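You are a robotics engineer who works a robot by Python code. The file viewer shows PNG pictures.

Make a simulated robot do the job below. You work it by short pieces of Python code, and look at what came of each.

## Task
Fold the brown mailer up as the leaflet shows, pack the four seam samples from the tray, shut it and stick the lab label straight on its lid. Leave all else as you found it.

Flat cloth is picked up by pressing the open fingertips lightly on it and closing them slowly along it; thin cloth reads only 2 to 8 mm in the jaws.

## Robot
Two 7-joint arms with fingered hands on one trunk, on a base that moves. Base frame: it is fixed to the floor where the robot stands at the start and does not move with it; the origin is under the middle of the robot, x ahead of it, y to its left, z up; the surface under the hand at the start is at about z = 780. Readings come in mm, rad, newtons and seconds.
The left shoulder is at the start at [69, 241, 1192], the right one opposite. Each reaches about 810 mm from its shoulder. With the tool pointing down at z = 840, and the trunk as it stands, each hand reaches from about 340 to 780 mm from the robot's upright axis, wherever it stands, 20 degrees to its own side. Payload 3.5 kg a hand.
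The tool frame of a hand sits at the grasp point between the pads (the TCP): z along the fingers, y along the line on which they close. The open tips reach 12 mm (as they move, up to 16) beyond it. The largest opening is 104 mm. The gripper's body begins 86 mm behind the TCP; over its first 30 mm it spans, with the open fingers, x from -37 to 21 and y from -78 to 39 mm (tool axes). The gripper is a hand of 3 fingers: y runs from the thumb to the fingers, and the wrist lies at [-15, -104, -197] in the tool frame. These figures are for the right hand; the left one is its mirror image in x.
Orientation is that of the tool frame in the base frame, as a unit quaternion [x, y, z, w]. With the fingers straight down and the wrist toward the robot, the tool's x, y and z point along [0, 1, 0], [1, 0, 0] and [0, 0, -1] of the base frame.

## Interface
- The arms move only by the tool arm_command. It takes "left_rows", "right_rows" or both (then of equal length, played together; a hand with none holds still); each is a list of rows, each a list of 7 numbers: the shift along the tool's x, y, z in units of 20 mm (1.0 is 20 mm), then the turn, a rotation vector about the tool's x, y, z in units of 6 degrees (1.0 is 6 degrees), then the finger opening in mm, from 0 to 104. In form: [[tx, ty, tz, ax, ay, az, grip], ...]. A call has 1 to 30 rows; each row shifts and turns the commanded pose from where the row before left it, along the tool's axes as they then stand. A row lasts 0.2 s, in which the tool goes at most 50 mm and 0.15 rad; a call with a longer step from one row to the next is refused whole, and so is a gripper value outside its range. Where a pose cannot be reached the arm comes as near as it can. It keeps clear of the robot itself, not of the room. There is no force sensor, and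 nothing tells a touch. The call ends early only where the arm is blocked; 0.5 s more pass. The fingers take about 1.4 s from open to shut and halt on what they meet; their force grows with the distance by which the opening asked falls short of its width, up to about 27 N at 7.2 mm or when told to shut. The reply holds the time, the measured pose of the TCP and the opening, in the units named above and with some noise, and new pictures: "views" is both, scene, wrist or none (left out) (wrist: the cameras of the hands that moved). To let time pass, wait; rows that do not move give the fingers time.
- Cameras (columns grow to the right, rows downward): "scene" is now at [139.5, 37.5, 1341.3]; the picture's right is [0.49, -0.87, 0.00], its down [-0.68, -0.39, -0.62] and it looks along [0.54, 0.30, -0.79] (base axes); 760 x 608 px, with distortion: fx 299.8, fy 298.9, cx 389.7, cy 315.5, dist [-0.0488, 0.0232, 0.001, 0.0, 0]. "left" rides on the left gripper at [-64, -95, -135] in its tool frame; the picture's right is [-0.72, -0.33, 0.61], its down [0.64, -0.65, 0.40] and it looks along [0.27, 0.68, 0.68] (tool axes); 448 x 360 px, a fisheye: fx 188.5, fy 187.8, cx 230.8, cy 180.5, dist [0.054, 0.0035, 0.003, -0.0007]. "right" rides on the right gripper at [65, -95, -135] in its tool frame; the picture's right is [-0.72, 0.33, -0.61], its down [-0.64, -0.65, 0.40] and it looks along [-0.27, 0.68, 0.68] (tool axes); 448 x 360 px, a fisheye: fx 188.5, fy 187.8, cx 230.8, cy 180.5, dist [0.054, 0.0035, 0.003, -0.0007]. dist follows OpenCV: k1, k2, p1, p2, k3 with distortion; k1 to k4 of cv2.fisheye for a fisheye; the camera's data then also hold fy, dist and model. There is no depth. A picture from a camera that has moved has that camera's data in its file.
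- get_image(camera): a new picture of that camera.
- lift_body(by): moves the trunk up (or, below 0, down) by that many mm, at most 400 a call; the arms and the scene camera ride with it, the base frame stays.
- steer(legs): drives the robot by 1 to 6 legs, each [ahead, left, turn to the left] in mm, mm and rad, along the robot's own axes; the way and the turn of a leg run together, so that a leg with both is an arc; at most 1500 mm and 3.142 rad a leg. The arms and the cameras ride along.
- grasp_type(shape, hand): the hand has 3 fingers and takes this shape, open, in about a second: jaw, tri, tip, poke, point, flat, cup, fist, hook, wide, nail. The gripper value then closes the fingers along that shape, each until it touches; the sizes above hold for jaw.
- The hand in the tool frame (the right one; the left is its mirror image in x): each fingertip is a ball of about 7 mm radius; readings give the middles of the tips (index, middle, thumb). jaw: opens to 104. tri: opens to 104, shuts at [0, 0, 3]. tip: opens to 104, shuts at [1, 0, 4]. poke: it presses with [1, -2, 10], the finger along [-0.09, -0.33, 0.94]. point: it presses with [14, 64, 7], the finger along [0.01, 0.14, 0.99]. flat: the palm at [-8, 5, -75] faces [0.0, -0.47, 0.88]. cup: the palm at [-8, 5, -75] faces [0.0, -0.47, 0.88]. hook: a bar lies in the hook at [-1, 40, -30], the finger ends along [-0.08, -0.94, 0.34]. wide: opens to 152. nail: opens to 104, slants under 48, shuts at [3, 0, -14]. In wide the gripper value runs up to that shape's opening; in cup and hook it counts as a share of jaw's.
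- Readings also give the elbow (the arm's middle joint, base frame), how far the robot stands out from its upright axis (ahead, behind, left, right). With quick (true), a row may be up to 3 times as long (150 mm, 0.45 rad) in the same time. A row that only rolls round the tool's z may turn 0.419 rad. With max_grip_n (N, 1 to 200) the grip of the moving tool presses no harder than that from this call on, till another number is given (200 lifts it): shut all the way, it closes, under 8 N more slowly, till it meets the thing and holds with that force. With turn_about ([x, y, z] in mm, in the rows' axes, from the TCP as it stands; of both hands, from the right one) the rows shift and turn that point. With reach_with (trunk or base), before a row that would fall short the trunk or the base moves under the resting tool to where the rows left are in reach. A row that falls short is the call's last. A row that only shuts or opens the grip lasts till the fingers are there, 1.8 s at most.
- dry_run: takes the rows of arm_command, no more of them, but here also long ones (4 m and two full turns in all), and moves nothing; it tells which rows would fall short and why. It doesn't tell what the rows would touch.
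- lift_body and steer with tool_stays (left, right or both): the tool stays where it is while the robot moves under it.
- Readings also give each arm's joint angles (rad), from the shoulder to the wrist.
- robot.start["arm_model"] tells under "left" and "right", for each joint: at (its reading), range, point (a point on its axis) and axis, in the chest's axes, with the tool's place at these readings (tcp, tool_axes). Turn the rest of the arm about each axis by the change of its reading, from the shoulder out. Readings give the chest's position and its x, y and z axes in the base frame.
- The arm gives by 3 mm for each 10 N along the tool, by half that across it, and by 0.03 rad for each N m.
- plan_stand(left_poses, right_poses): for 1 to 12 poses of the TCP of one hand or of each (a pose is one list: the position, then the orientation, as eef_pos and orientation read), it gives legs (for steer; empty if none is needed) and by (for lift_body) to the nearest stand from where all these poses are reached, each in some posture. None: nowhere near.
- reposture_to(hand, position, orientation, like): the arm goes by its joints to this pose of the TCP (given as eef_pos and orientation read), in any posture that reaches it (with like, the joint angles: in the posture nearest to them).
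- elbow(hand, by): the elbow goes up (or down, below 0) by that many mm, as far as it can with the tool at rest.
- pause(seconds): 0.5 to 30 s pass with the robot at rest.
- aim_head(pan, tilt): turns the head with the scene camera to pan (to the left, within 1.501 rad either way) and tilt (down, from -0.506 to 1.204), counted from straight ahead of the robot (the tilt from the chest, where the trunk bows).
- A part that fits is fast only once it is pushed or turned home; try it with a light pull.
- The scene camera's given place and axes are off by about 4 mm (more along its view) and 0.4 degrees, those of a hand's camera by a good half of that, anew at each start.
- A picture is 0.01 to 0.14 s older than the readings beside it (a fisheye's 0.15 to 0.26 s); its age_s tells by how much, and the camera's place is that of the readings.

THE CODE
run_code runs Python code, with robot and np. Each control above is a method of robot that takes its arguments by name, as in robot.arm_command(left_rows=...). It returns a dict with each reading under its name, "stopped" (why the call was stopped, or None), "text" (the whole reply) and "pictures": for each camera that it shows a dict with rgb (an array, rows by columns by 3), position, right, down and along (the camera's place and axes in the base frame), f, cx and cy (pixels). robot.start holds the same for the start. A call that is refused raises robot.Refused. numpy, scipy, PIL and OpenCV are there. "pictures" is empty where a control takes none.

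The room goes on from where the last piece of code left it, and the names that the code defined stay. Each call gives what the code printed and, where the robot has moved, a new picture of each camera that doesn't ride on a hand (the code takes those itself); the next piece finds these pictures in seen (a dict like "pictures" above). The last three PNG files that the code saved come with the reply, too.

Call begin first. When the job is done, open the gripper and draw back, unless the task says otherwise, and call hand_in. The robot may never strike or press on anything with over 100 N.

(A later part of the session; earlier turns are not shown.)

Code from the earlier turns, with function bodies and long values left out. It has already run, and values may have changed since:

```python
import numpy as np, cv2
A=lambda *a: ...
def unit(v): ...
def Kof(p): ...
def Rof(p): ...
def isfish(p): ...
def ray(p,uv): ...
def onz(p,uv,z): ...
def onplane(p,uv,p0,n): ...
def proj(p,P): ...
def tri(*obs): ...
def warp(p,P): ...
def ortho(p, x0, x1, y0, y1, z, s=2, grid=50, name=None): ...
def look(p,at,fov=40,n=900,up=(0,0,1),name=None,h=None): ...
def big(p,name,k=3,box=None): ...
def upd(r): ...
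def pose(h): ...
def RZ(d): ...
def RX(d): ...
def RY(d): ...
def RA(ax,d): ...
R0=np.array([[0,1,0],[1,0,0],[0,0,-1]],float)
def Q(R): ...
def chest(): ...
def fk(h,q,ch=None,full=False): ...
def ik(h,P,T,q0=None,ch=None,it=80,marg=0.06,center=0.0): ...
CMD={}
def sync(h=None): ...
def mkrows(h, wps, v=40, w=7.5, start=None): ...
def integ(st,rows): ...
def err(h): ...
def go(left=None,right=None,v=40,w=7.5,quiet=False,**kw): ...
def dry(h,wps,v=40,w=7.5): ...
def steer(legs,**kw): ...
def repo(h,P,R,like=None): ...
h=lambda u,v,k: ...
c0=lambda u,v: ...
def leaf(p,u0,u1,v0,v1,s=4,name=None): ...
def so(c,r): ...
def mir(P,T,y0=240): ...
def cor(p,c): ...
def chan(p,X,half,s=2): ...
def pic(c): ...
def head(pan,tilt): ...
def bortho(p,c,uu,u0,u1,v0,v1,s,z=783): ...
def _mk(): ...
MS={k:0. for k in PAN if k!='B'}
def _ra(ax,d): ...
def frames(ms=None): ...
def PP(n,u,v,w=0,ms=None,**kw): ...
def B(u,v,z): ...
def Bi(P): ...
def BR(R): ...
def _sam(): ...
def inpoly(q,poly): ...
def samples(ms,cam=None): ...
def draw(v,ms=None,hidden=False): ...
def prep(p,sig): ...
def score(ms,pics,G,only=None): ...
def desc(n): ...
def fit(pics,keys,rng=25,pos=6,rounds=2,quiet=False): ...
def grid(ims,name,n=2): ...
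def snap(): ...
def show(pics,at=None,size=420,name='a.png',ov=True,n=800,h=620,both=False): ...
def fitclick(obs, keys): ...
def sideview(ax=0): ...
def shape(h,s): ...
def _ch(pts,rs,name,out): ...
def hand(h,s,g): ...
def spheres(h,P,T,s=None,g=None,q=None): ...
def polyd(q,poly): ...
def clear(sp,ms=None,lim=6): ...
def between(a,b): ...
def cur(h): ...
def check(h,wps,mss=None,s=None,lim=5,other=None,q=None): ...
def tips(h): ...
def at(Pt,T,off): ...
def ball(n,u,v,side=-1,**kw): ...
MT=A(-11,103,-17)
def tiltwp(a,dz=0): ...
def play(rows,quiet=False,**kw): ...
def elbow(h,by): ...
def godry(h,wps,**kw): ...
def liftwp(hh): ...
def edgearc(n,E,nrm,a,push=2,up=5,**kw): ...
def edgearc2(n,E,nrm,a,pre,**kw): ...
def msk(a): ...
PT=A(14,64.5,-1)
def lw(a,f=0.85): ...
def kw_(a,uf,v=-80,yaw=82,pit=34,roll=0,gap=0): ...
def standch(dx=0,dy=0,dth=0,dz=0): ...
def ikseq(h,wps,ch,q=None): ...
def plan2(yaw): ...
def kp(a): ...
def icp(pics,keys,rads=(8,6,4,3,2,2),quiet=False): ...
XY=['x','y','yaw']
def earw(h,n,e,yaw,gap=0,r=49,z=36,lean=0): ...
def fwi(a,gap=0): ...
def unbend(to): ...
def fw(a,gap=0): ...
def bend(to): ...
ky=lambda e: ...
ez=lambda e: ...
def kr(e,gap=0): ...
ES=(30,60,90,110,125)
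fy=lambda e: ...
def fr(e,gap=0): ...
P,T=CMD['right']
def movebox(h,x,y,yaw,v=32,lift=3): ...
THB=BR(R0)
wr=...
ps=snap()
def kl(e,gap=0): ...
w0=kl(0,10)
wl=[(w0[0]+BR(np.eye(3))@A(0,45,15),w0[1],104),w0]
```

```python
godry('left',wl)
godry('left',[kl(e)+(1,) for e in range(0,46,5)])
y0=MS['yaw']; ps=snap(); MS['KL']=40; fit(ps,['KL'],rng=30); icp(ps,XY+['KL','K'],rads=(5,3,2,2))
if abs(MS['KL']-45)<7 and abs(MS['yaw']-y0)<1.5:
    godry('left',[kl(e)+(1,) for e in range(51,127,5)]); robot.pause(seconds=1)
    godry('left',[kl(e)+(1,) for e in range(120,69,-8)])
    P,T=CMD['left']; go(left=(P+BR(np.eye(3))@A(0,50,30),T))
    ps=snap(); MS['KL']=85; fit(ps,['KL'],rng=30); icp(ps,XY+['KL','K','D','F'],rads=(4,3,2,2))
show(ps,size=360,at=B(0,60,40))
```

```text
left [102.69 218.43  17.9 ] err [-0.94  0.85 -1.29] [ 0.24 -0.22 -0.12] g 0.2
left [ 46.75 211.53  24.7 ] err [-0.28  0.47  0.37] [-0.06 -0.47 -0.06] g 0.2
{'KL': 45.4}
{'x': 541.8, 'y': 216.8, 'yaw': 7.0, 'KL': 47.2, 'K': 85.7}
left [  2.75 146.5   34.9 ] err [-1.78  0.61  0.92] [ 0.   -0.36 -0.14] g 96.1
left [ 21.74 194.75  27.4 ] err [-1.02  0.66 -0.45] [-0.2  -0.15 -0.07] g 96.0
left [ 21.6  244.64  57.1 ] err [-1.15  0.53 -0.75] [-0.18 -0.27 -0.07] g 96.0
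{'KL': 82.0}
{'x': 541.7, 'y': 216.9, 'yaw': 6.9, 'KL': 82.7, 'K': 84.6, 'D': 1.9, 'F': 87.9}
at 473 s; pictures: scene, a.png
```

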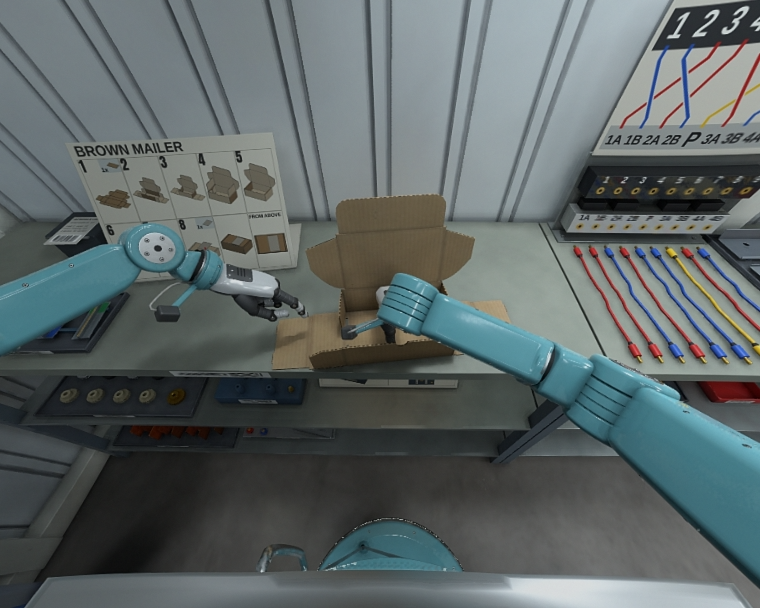

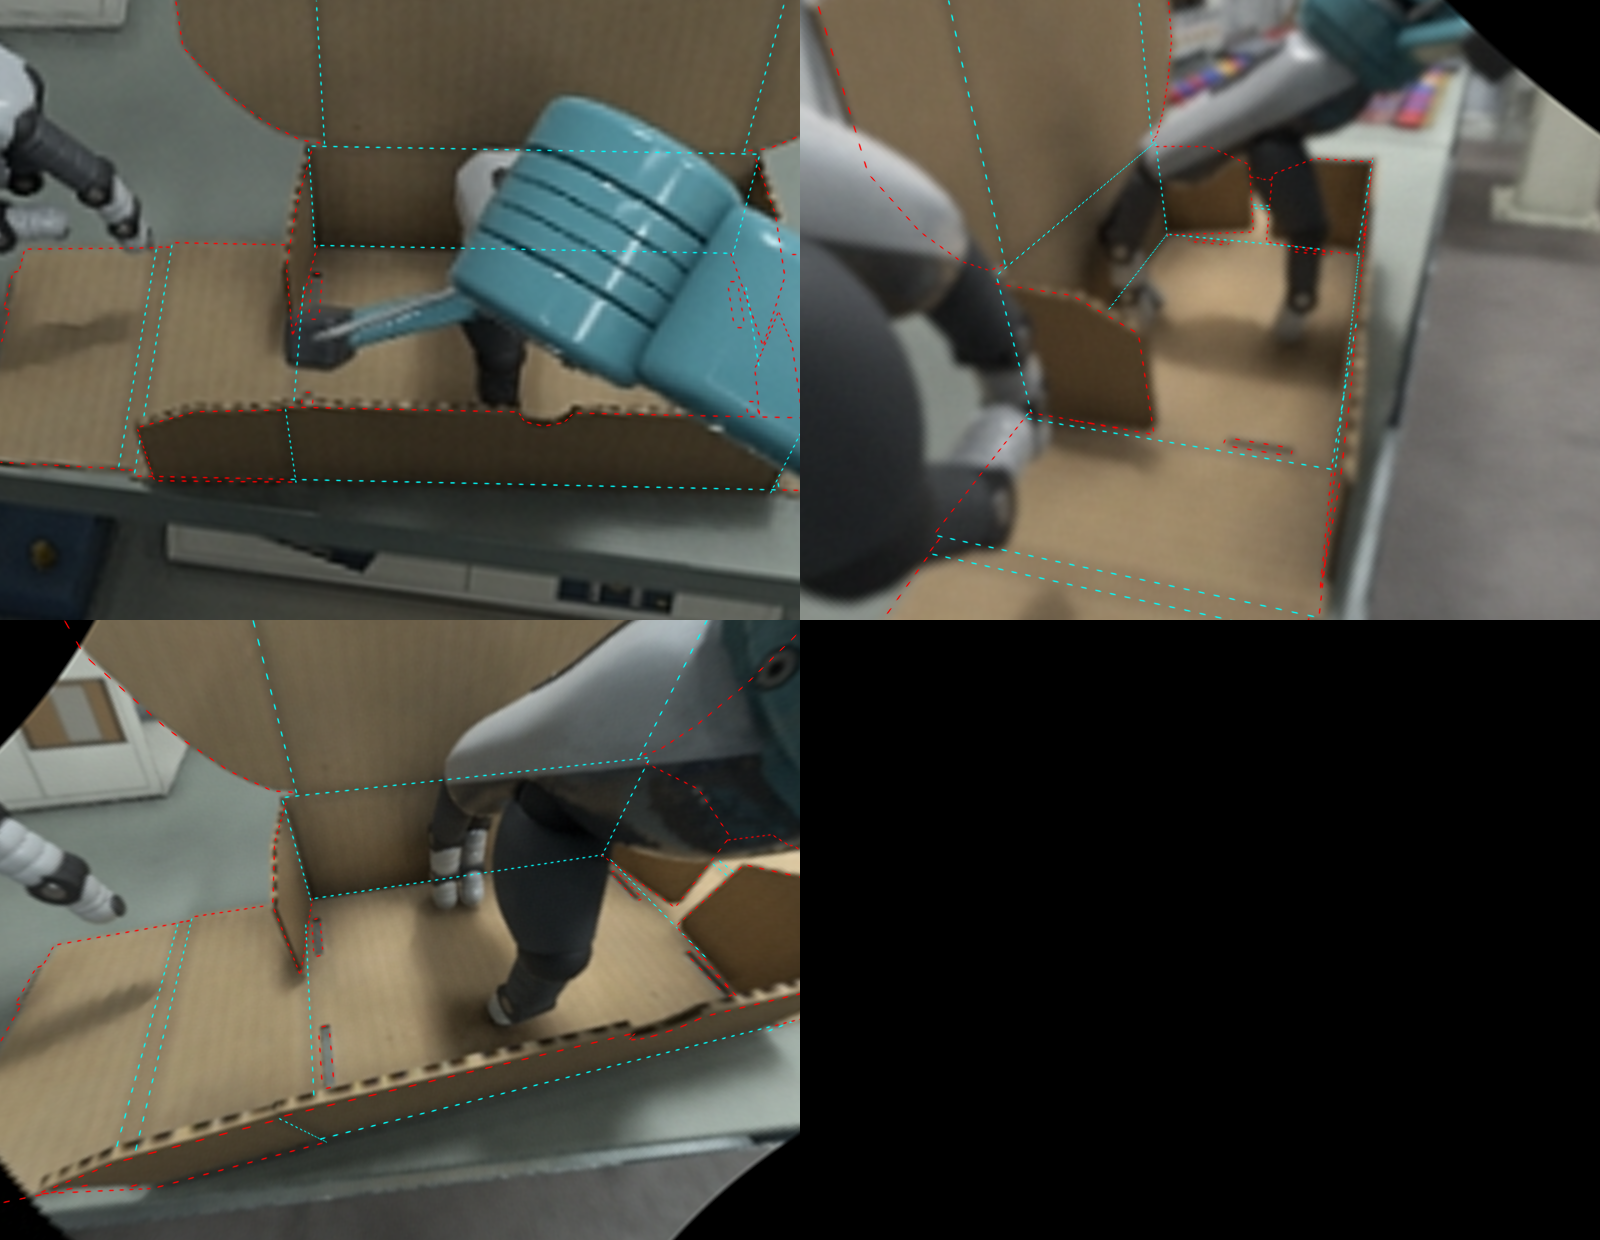

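```python
go(right=[(B(2,15,11),THB,66,1),(B(-15.5,15,11),THB,66,5),(B(-15.5,15,8.5),THB,66,1)])
ps=snap(); MS['F']=85; icp(ps,XY+['K','F'],rads=(4,3,2,2))
def fl(e,gap=0): return earw('left','FL',e,fy(e),gap=gap,z=ez(e))
w0=fl(0,12); TT=BR(RZ(-80)@R0)
wl=[(at(B(-20,200,45),TT,PT*A(-1,1,1)),TT,104),(w0[0]+BR(np.eye(3))@A(0,42,8),w0[1],104),w0]
check('left',wl,lim=8); godry('left',wl)
godry('left',[fl(e)+(1,) for e in range(0,46,5)])
y0=MS['yaw']; ps=snap(); MS['FL']=40; fit(ps,['FL'],rng=30); icp(ps,XY+['FL','F'],rads=(5,3,2,2))
if abs(MS['FL']-45)<7 and abs(MS['yaw']-y0)<1.5:
    godry('left',[fl(e)+(1,) for e in range(50,126,5)]); robot.pause(seconds=1)
    godry('left',[fl(e)+(1,) for e in range(120,69,-8)])
    P,T=CMD['left']; go(left=(P+BR(np.eye(3))@A(0,60,40),T))
    ps=snap(); MS['FL']=85; fit(ps,['FL'],rng=30); icp(ps,XY+['KL','K','FL','F'],rads=(4,3,2,2))
show(ps,size=360,at=B(0,60,40))
```

```text
right [-12.72  16.07  14.8 ] err [2.63 1.39 6.3 ] [ 0.25 -0.07 -0.26] g 63.9
{'x': 540.5, 'y': 217.0, 'yaw': 6.8, 'K': 87.0, 'F': 87.7}
0  {} (142.1, 'index', 'cam')
1  {} (121.4, 'index', 'cam')
2  {} (86.5, 'palm', 'cam')
left [-97.09 218.76  20.7 ] err [-1.82 -0.63  0.86] [ 0.32 -0.4  -0.02] g 96.0
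left [-40.9  212.03  22.5 ] err [-1.45  0.48 -0.83] [ 0.04 -0.23 -0.01] g 96.0
{'FL': 43.0}
{'x': 540.2, 'y': 216.8, 'yaw': 6.9, 'FL': 43.0, 'F': 87.2}
left [-12.18 149.05  31.7 ] err [-0.49  0.41 -1.18] [ 0.13 -0.22  0.  ] g 0.1
left [-21.54 193.91  26.4 ] err [-1.09 -0.12 -0.34] [ 0.05 -0.34  0.2 ] g 96.1
left [-22.47 255.06  66.5 ] err [-2.15  0.91 -0.24] [ 0.05 -0.34  0.2 ] g 96.1
{'FL': 86.5}
{'x': 540.7, 'y': 216.9, 'yaw': 6.9, 'KL': 83.1, 'K': 87.7, 'FL': 87.2, 'F': 84.6}
at 487 s; pictures: scene, a.png
```

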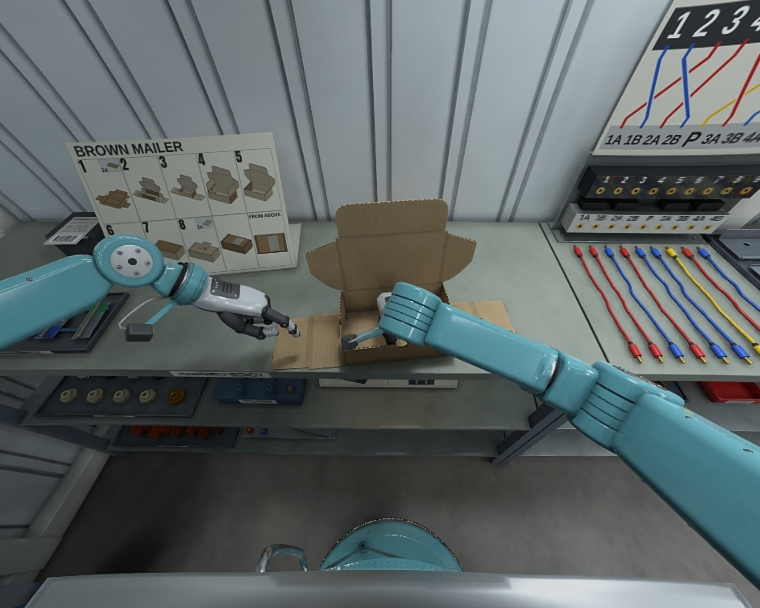

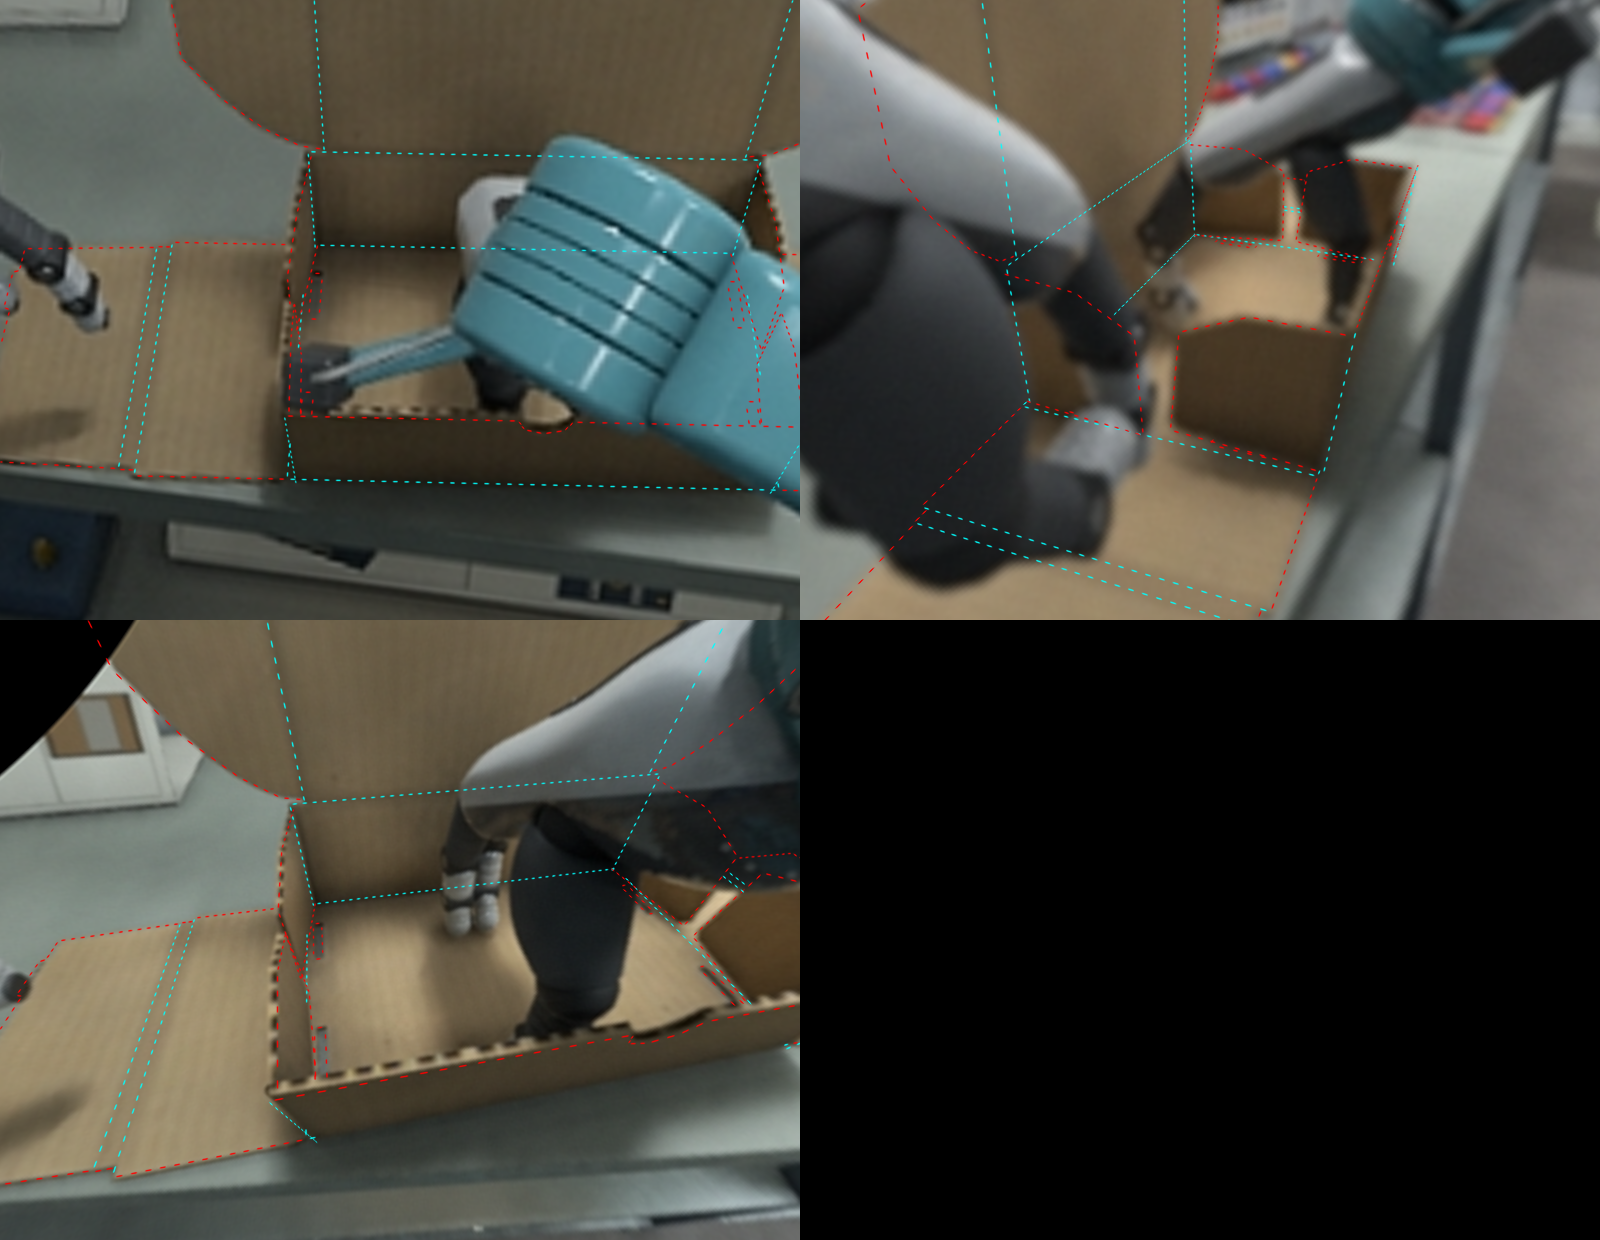

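```python
go(left=(CMD['left'][0]+A(0,120,60),None))
go(right=[(B(-8,15,11),THB,66,2),(B(-6,15,25),THB,66),(B(-8,15,90),THB,66),(B(-30,-10,120),THB,40)])
def movebox(h,x,y,yaw,v=32,lift=3,pit=2):
    TP=BR(RY(pit)@R0); Pp=PP('F',-112,v)
    wl=[(Pp+A(0,0,60),TP,34),(Pp,TP,34)]; check(h,wl,lim=3); godry(h,wl); go(**{h:(None,None,0)})
    P,T=CMD[h]; loc=Bi(P); loc[0]=-67.5; Tl=RZ(-MS['yaw'])@T
    a=A(MS['x'],MS['y'],MS['yaw']); b=A(x,y,yaw); wps=[(P+A(0,0,lift),T,0)]
    n=int(max(np.linalg.norm((b-a)[:2])/8,abs(b[2]-a[2])/2,2))
    for t in np.linspace(0,1,n+1)[1:]:
        MS.update(dict(zip(XY,a+(b-a)*t))); wps.append((B(*loc)+A(0,0,lift),BR(Tl),0))
    wps.append((B(*loc),BR(Tl),0)); godry(h,wps); go(**{h:(None,None,30)}); go(**{h:(CMD[h][0]+A(0,0,70),None,30)})
movebox('right',530,228,20,v=-30)
ps=snap(); MS['F']=88; fit(ps,['yaw','y','x'],pos=12); icp(ps,XY+['F','K','FR','KR']); show(ps,size=480,at=B(0,0,40))
```

```text
left [ -7.7  373.24 126.8 ] err [-1.15  0.11  0.06] [ 0.05 -0.34  0.2 ] g 96.1
right [-27.39  -8.46 122.2 ] err [2.41 1.84 2.2 ] [ 0.32  0.02 -0.17] g 44.0
0  {} (299.3, 'cam', 'index')
1  {} (285.6, 'cam', 'index')
right [-71.64 -29.49  48.2 ] err [-0.48  0.46  1.7 ] [ 0.13 -0.21  0.06] g 32.5
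right [-71.61 -29.29  48.5 ] err [-0.48  0.66  2.  ] [ 0.3  -0.2   0.05] g 0.0
right [-66.64 -28.42  49.  ] err [0.27 1.78 2.5 ] [ 0.15 -0.25 -0.12] g 0.0
right [-65.24 -28.08  46.9 ] err [1.47 2.58 0.4 ] [ 0.05 -0.18 -0.12] g 30.2
right [-68.83 -30.92 118.6 ] err [-0.93 -1.32  2.1 ] [ 0.05 -0.18 -0.12] g 30.2
{'yaw': 12.4, 'y': 222.8, 'x': 535.2}
{'x': 533.8, 'y': 222.5, 'yaw': 12.1, 'F': 91.1, 'K': 88.4, 'FR': 94.0, 'KR': 84.3}
at 499 s; pictures: scene, a.png
```

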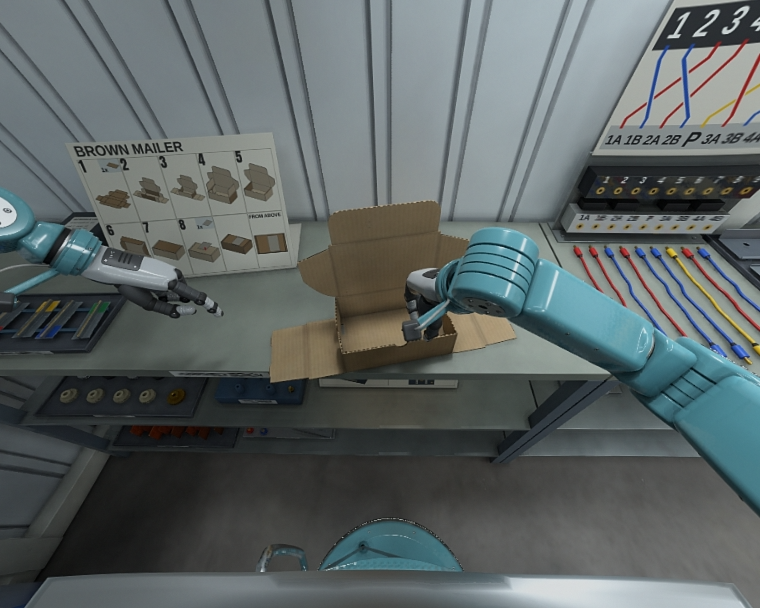

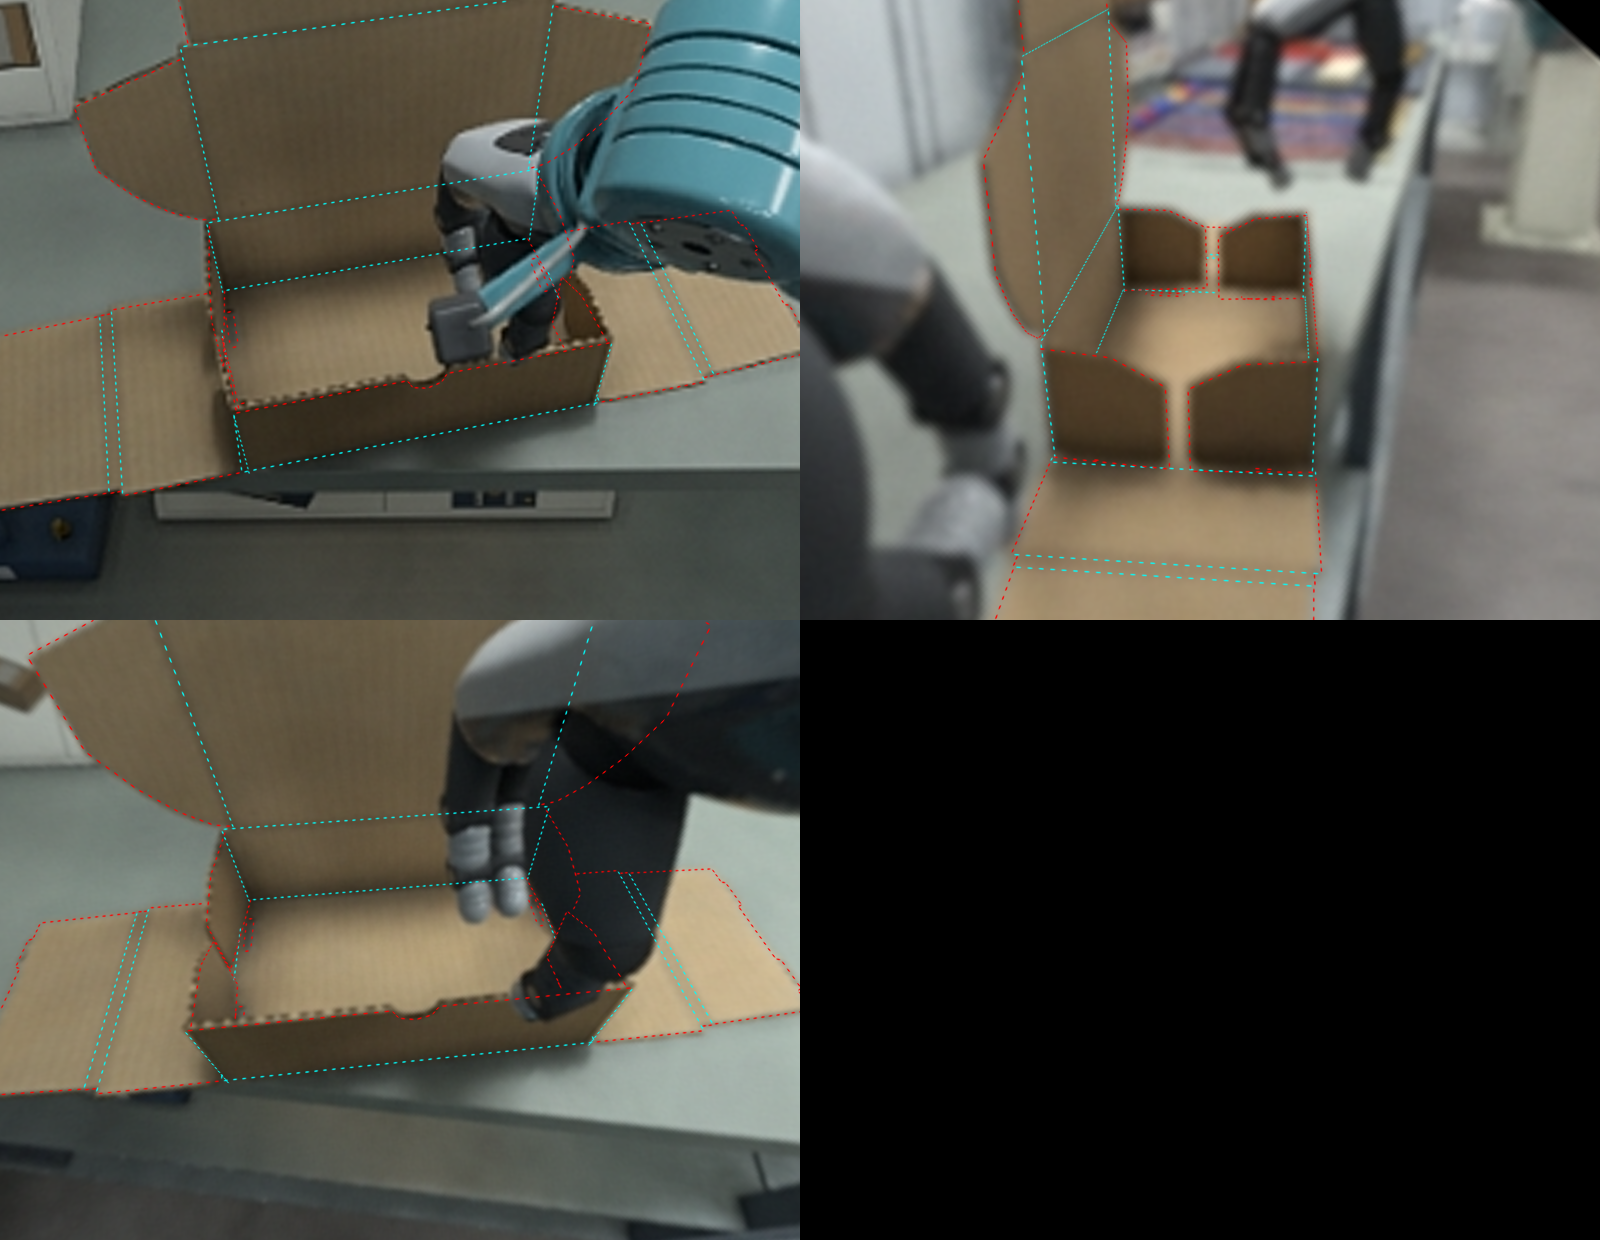

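```python
MS['FR']=88
movebox('right',511,222,14,v=-30,pit=-2)
ps=snap(); MS['F']=88; fit(ps,['yaw','y','x'],pos=8); icp(ps,XY+['F','K','FL','KL']); show(ps,size=480,at=B(0,0,40))
print(B(-61,250,0))
```

```text
0  {} (310.8, 'index', 'itip')
1  {} (299.2, 'cam', 'index')
right [-64.29 -29.38  48.9 ] err [1.7  1.   2.21] [-0.2  -0.14  0.03] g 32.5
right [-64.29 -29.38  49.4 ] err [1.7  1.   2.71] [-0.2  -0.14  0.03] g 0.1
right [-65.69 -28.25  47.6 ] err [1.34 2.14 0.91] [ 0.21 -0.34 -0.51] g 0.1
right [-65.95 -28.08  47.2 ] err [1.04 2.24 0.51] [ 0.05 -0.36 -0.51] g 31.0
right [-65.71 -31.23 117.6 ] err [ 2.04 -0.76  0.91] [ 0.21 -0.34 -0.35] g 31.2
{'yaw': 13.2, 'y': 221.6, 'x': 507.6}
{'x': 507.6, 'y': 222.1, 'yaw': 13.2, 'F': 88.1, 'K': 88.8, 'FL': 85.2, 'KL': 82.7}
[391.32 451.66 780.  ]
at 507 s; pictures: scene, a.png
```

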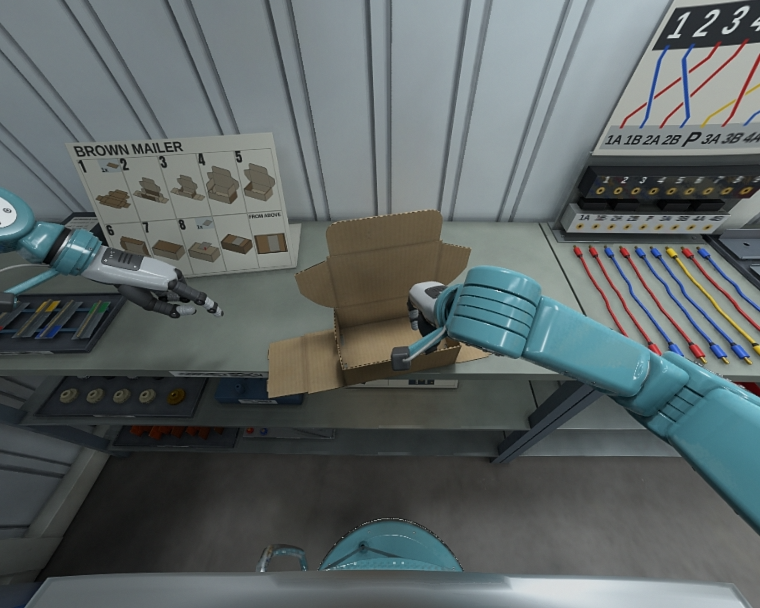

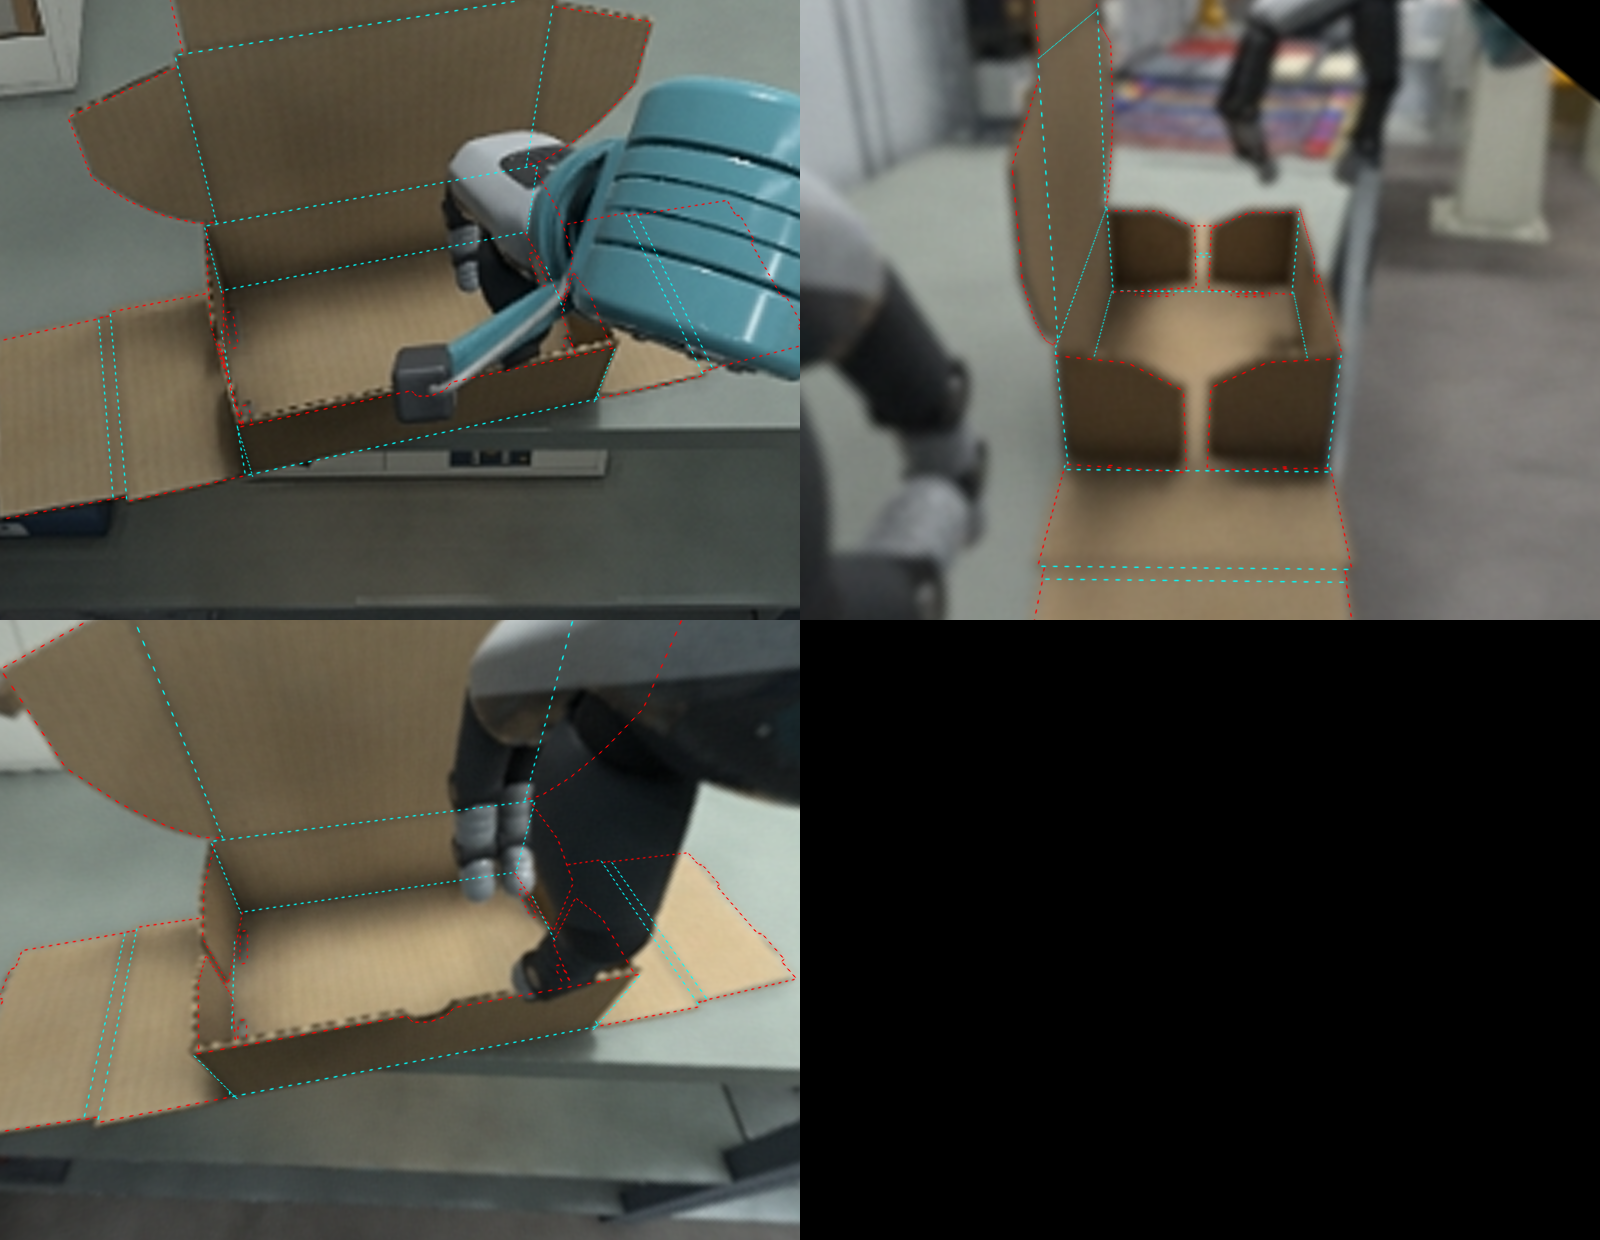

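```python
icp(ps,['K','D','WL','WR','T'],rads=(4,3,2,2))
THR=BR(RY(-6)@RZ(78)@R0)
wr=[(B(-20,-45,125),THR,50),(B(5,-40,90),THR,50),(B(8,-40,20),THR,50)]
check('right',wr,lim=8); godry('right',wr); go(right=(B(8,-40,9),THR,50,3))
shape('left','flat')
MTL=A(11,103,-17)
def sidew(h,S,p,u=0,d=40,yaw=85,pit=15,gap=0):
    s=1 if h=='left' else -1; n='L' if s>0 else 'R'
    T=BR(RZ(-s*yaw)@RY(-pit)@R0); m={'S'+n:S,'P'+n:p,'I'+n:p}
    return (at(PP('I'+n,u,s*(184+d),-8.8-gap,**m),T,MT*A(-s,1,1)),T,104),m
seq=[(0,0,-38,42,20),(5,2,-38,42,8),(12,4,-36,42,4),(25,8,-20,40,0),(45,11,5,40,0),(70,13,10,40,0),(90,15,10,40,0),(90,30,10,40,0),(90,45,10,40,0),(88,58,10,40,0)]
W=[sidew('left',S,p,u,d,gap=g) for S,p,u,d,g in seq]
w0=W[0][0]; wl=[(w0[0]+BR(np.eye(3))@A(-15,60,120),w0[1],104),(w0[0]+BR(np.eye(3))@A(-15,50,0),w0[1],104)]
q=check('left',wl+[w for w,m in W],[{}]*2+[m for w,m in W],lim=10)
print(dry('left',wl+[w for w,m in W]))
```

```text
{'K': 90.4, 'D': -0.8, 'WL': -0.4, 'WR': -0.1, 'T': -0.3}
0  {} (281.7, 'middle', 'itip')
1  {} (270.3, 'middle', 'itip')
2  {'ttip-B': 5.8, 'itip-B': 5.6} (277.2, 'middle', 'itip')
right [  8.27 -38.8   22.2 ] err [-0.01  1.23  2.2 ] [-0.03 -0.21 -0.36] g 49.5
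right [ 10.69 -38.96  14.4 ] err [2.39 1.63 5.4 ] [-0.14 -0.45 -0.36] g 50.3
left flat 0.1 [[-11.9, 96.1, -23.1], [11.3, 102.6, -15.6], [-40.3, 56.1, -46.6]]
0  {} (272.6, 'mtip', 'index')
1  {} (270.2, 'mtip', 'index')
2  {'mtip-IL': 9.6, 'middle-IL': 1.1, 'index-IL': 8.9} (220.4, 'mtip', 'index')
3  {'mtip-IL': 0.3, 'middle-IL': -4.1, 'itip-IL': 4.2, 'index-IL': 2.9} (215.1, 'mtip', 'index')
4  {'mtip-IL': -0.2, 'middle-IL': -1.9, 'itip-IL': 4.5, 'index-IL': 4.5} (209.2, 'mtip', 'index')
5  {'mtip-IL': 0.0, 'middle-IL': 2.7, 'itip-IL': 5.3, 'index-IL': 8.6} (191.0, 'mtip', 'index')
6  {'itip-IL': 7.7, 'mtip-IL': 0.0} (163.5, 'mtip', 'middle')
7  {'itip-IL': 8.5, 'mtip-IL': -0.0} (125.3, 'mtip', 'middle')
8  {'itip-IL': 7.5, 'mtip-IL': 0.0} (87.9, 'mtip', 'middle')
9  {'itip-IL': 4.5, 'mtip-IL': -0.0} (65.2, 'mtip', 'middle')
10  {'mtip-IL': -0.0, 'middle-IL': 10.0, 'itip-IL': 0.3, 'index-IL': 6.9} (47.0, 'mtip', 'middle')
11  {'ttip-FL': 7.1, 'ttip-SL': 1.4, 'index-SL': 4.2, 'ttip-PL': 1.4, 'middle-PL': 4.3, 'itip-PL': 9.5, 'index-PL': -1.7, 'itip-IL': -3.2, 'mtip-IL': -0.0, 'ttip-IL': 3.6, 'middle-IL': 2.5, 'index-IL': -2.5} (42.6, 'mtip', 'middle')
every row is in reach
left fingertips at the last pose, as now bent (base frame): [[478.0, 288.0, 850.0], [502.0, 287.0, 844.0], [436.0, 322.0, 862.0]]
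at 512 s; pictures: scene
```

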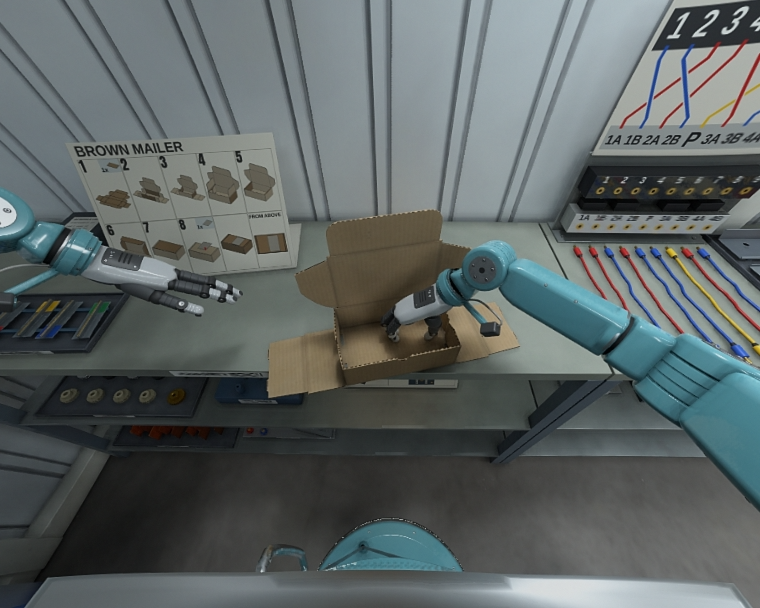

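```python
seq=[(0,0,-38,42,25),(5,2,-38,42,11),(12,4,-36,42,5),(25,8,-20,40,0),(35,10,-5,40,0),(45,11,5,40,0),(55,12,10,40,0),(65,13,10,40,0)]
W=[sidew('left',S,p,u,d,gap=g) for S,p,u,d,g in seq]
w0=W[0][0]; wl=[(w0[0]+BR(np.eye(3))@A(-15,60,120),w0[1],104),(w0[0]+BR(np.eye(3))@A(-15,50,0),w0[1],104),w0]
godry('left',wl,v=30); godry('left',[w+(2,) for w,m in W[1:]],v=15)
ps=snap(); MS.update(W[-1][1]); icp(ps,XY+['SL','PL','IL']); show(ps,size=400,at=B(0,90,50))
```

```text
left [-55.22 319.65 -74.7 ] err [2.   0.35 0.48] [ 0.2   0.08 -0.16] g 95.9
left [ -9.55 241.3   66.9 ] err [-0.44  0.55 -0.83] [ 0.24 -0.05 -0.28] g 0.0
{'x': 511.1, 'y': 221.5, 'yaw': 12.8, 'SL': 70.0, 'PL': 8.3, 'IL': 6.3}
at 519 s; pictures: scene, a.png
```

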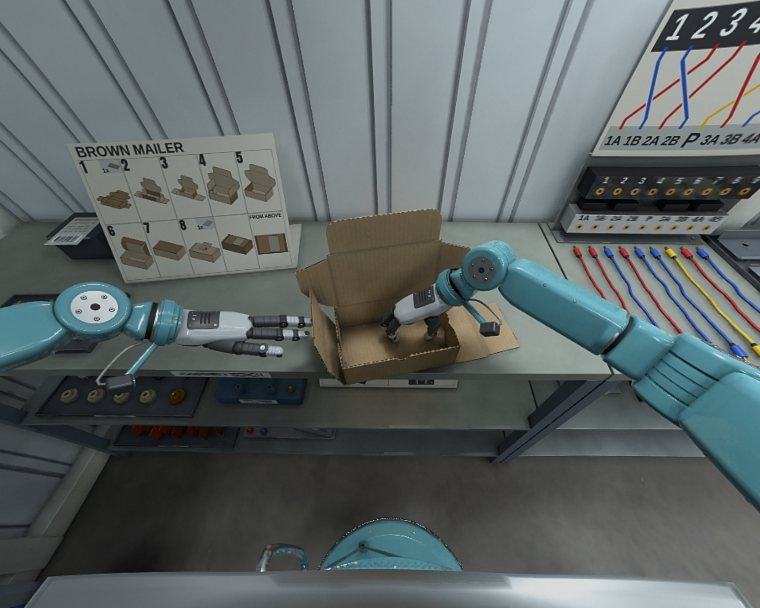

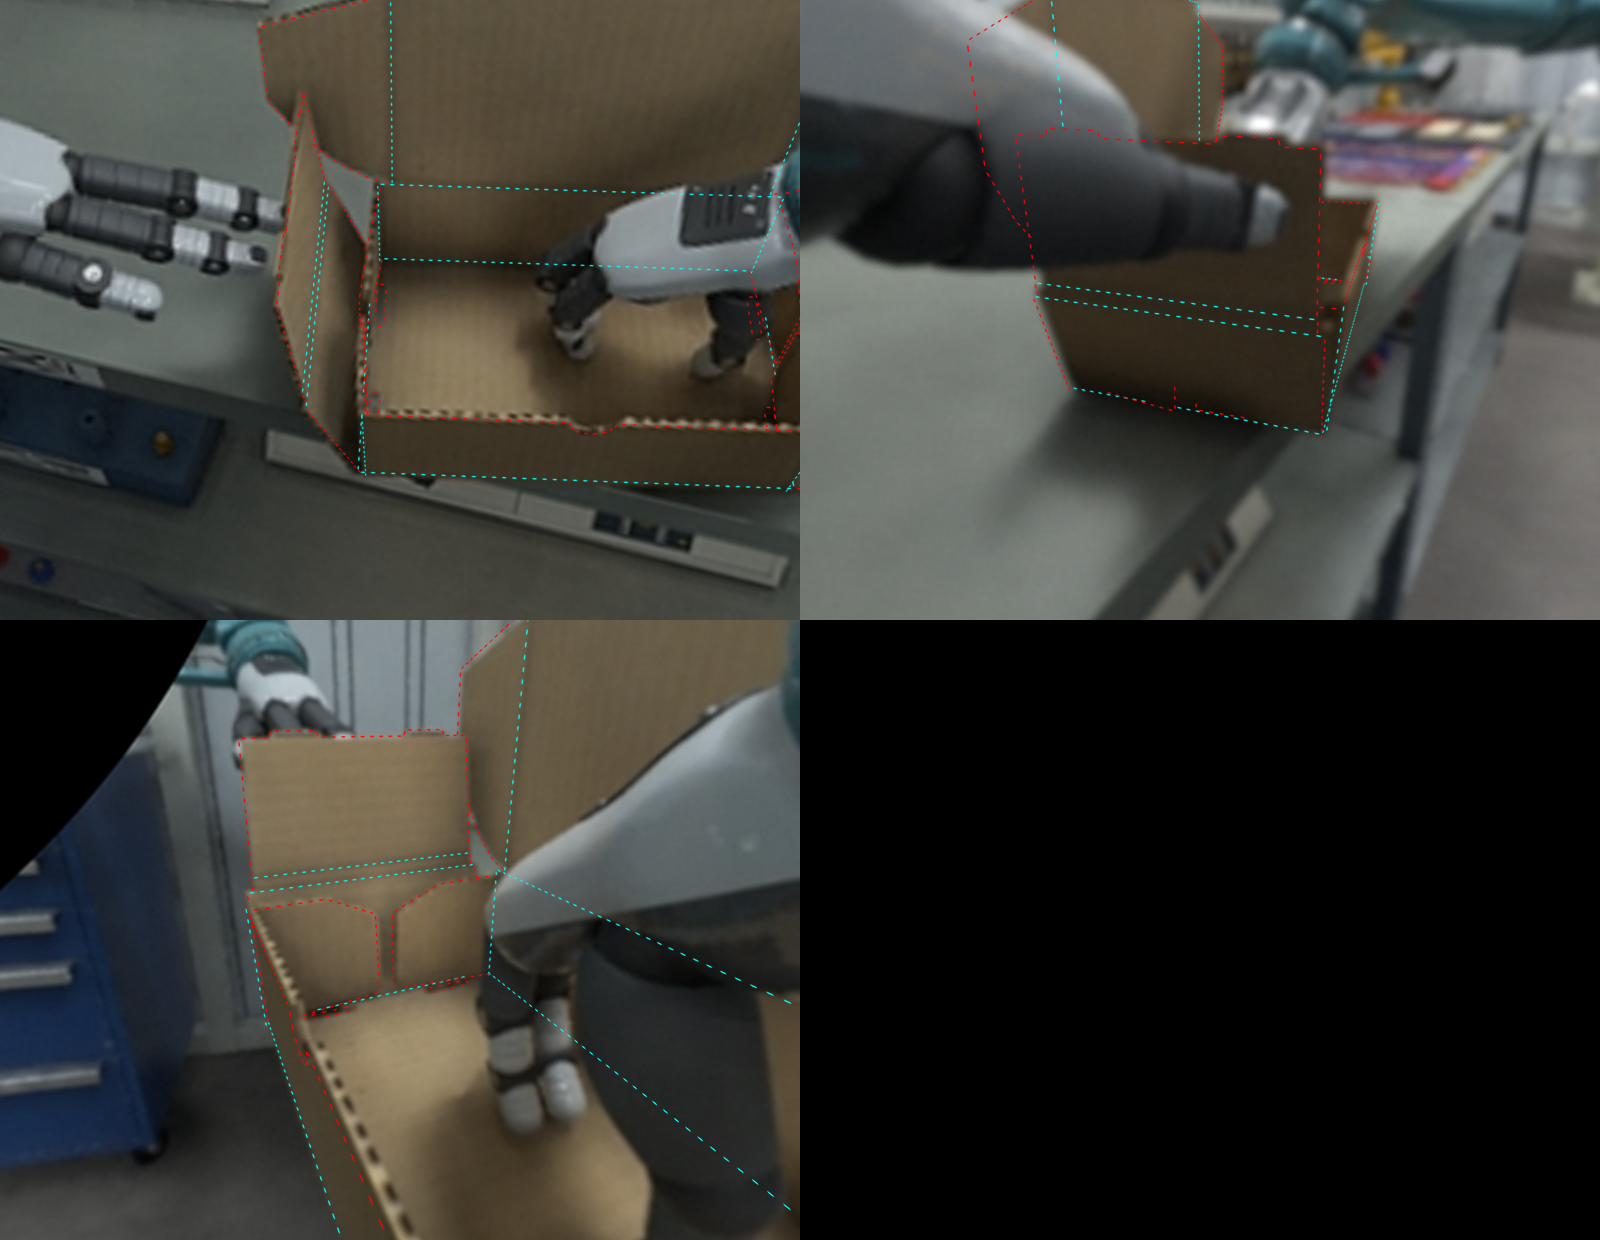

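```python
seq=[(75,8,15),(80,8,14),(85,9,13),(90,10,12),(90,15,10),(90,20,8),(90,25,5)]
W=[sidew('left',S,p,10,40,pit=pt) for S,p,pt in seq]
godry('left',[w+(1,) for w,m in W],v=8)
ps=snap(); MS.update(W[-1][1]); icp(ps,XY+['SL','PL','IL','K','D','F']); show(ps,size=400,at=B(0,70,50))
```

```text
left [-11.68 178.41  82.1 ] err [-1.48 -2.1  -0.94] [-0.53 -0.23  0.09] g 0.0
{'x': 510.6, 'y': 221.4, 'yaw': 12.8, 'SL': 90.8, 'PL': 64.9, 'IL': -21.1, 'K': 89.4, 'D': -0.3, 'F': 88.6}
at 522 s; pictures: scene, a.png
```

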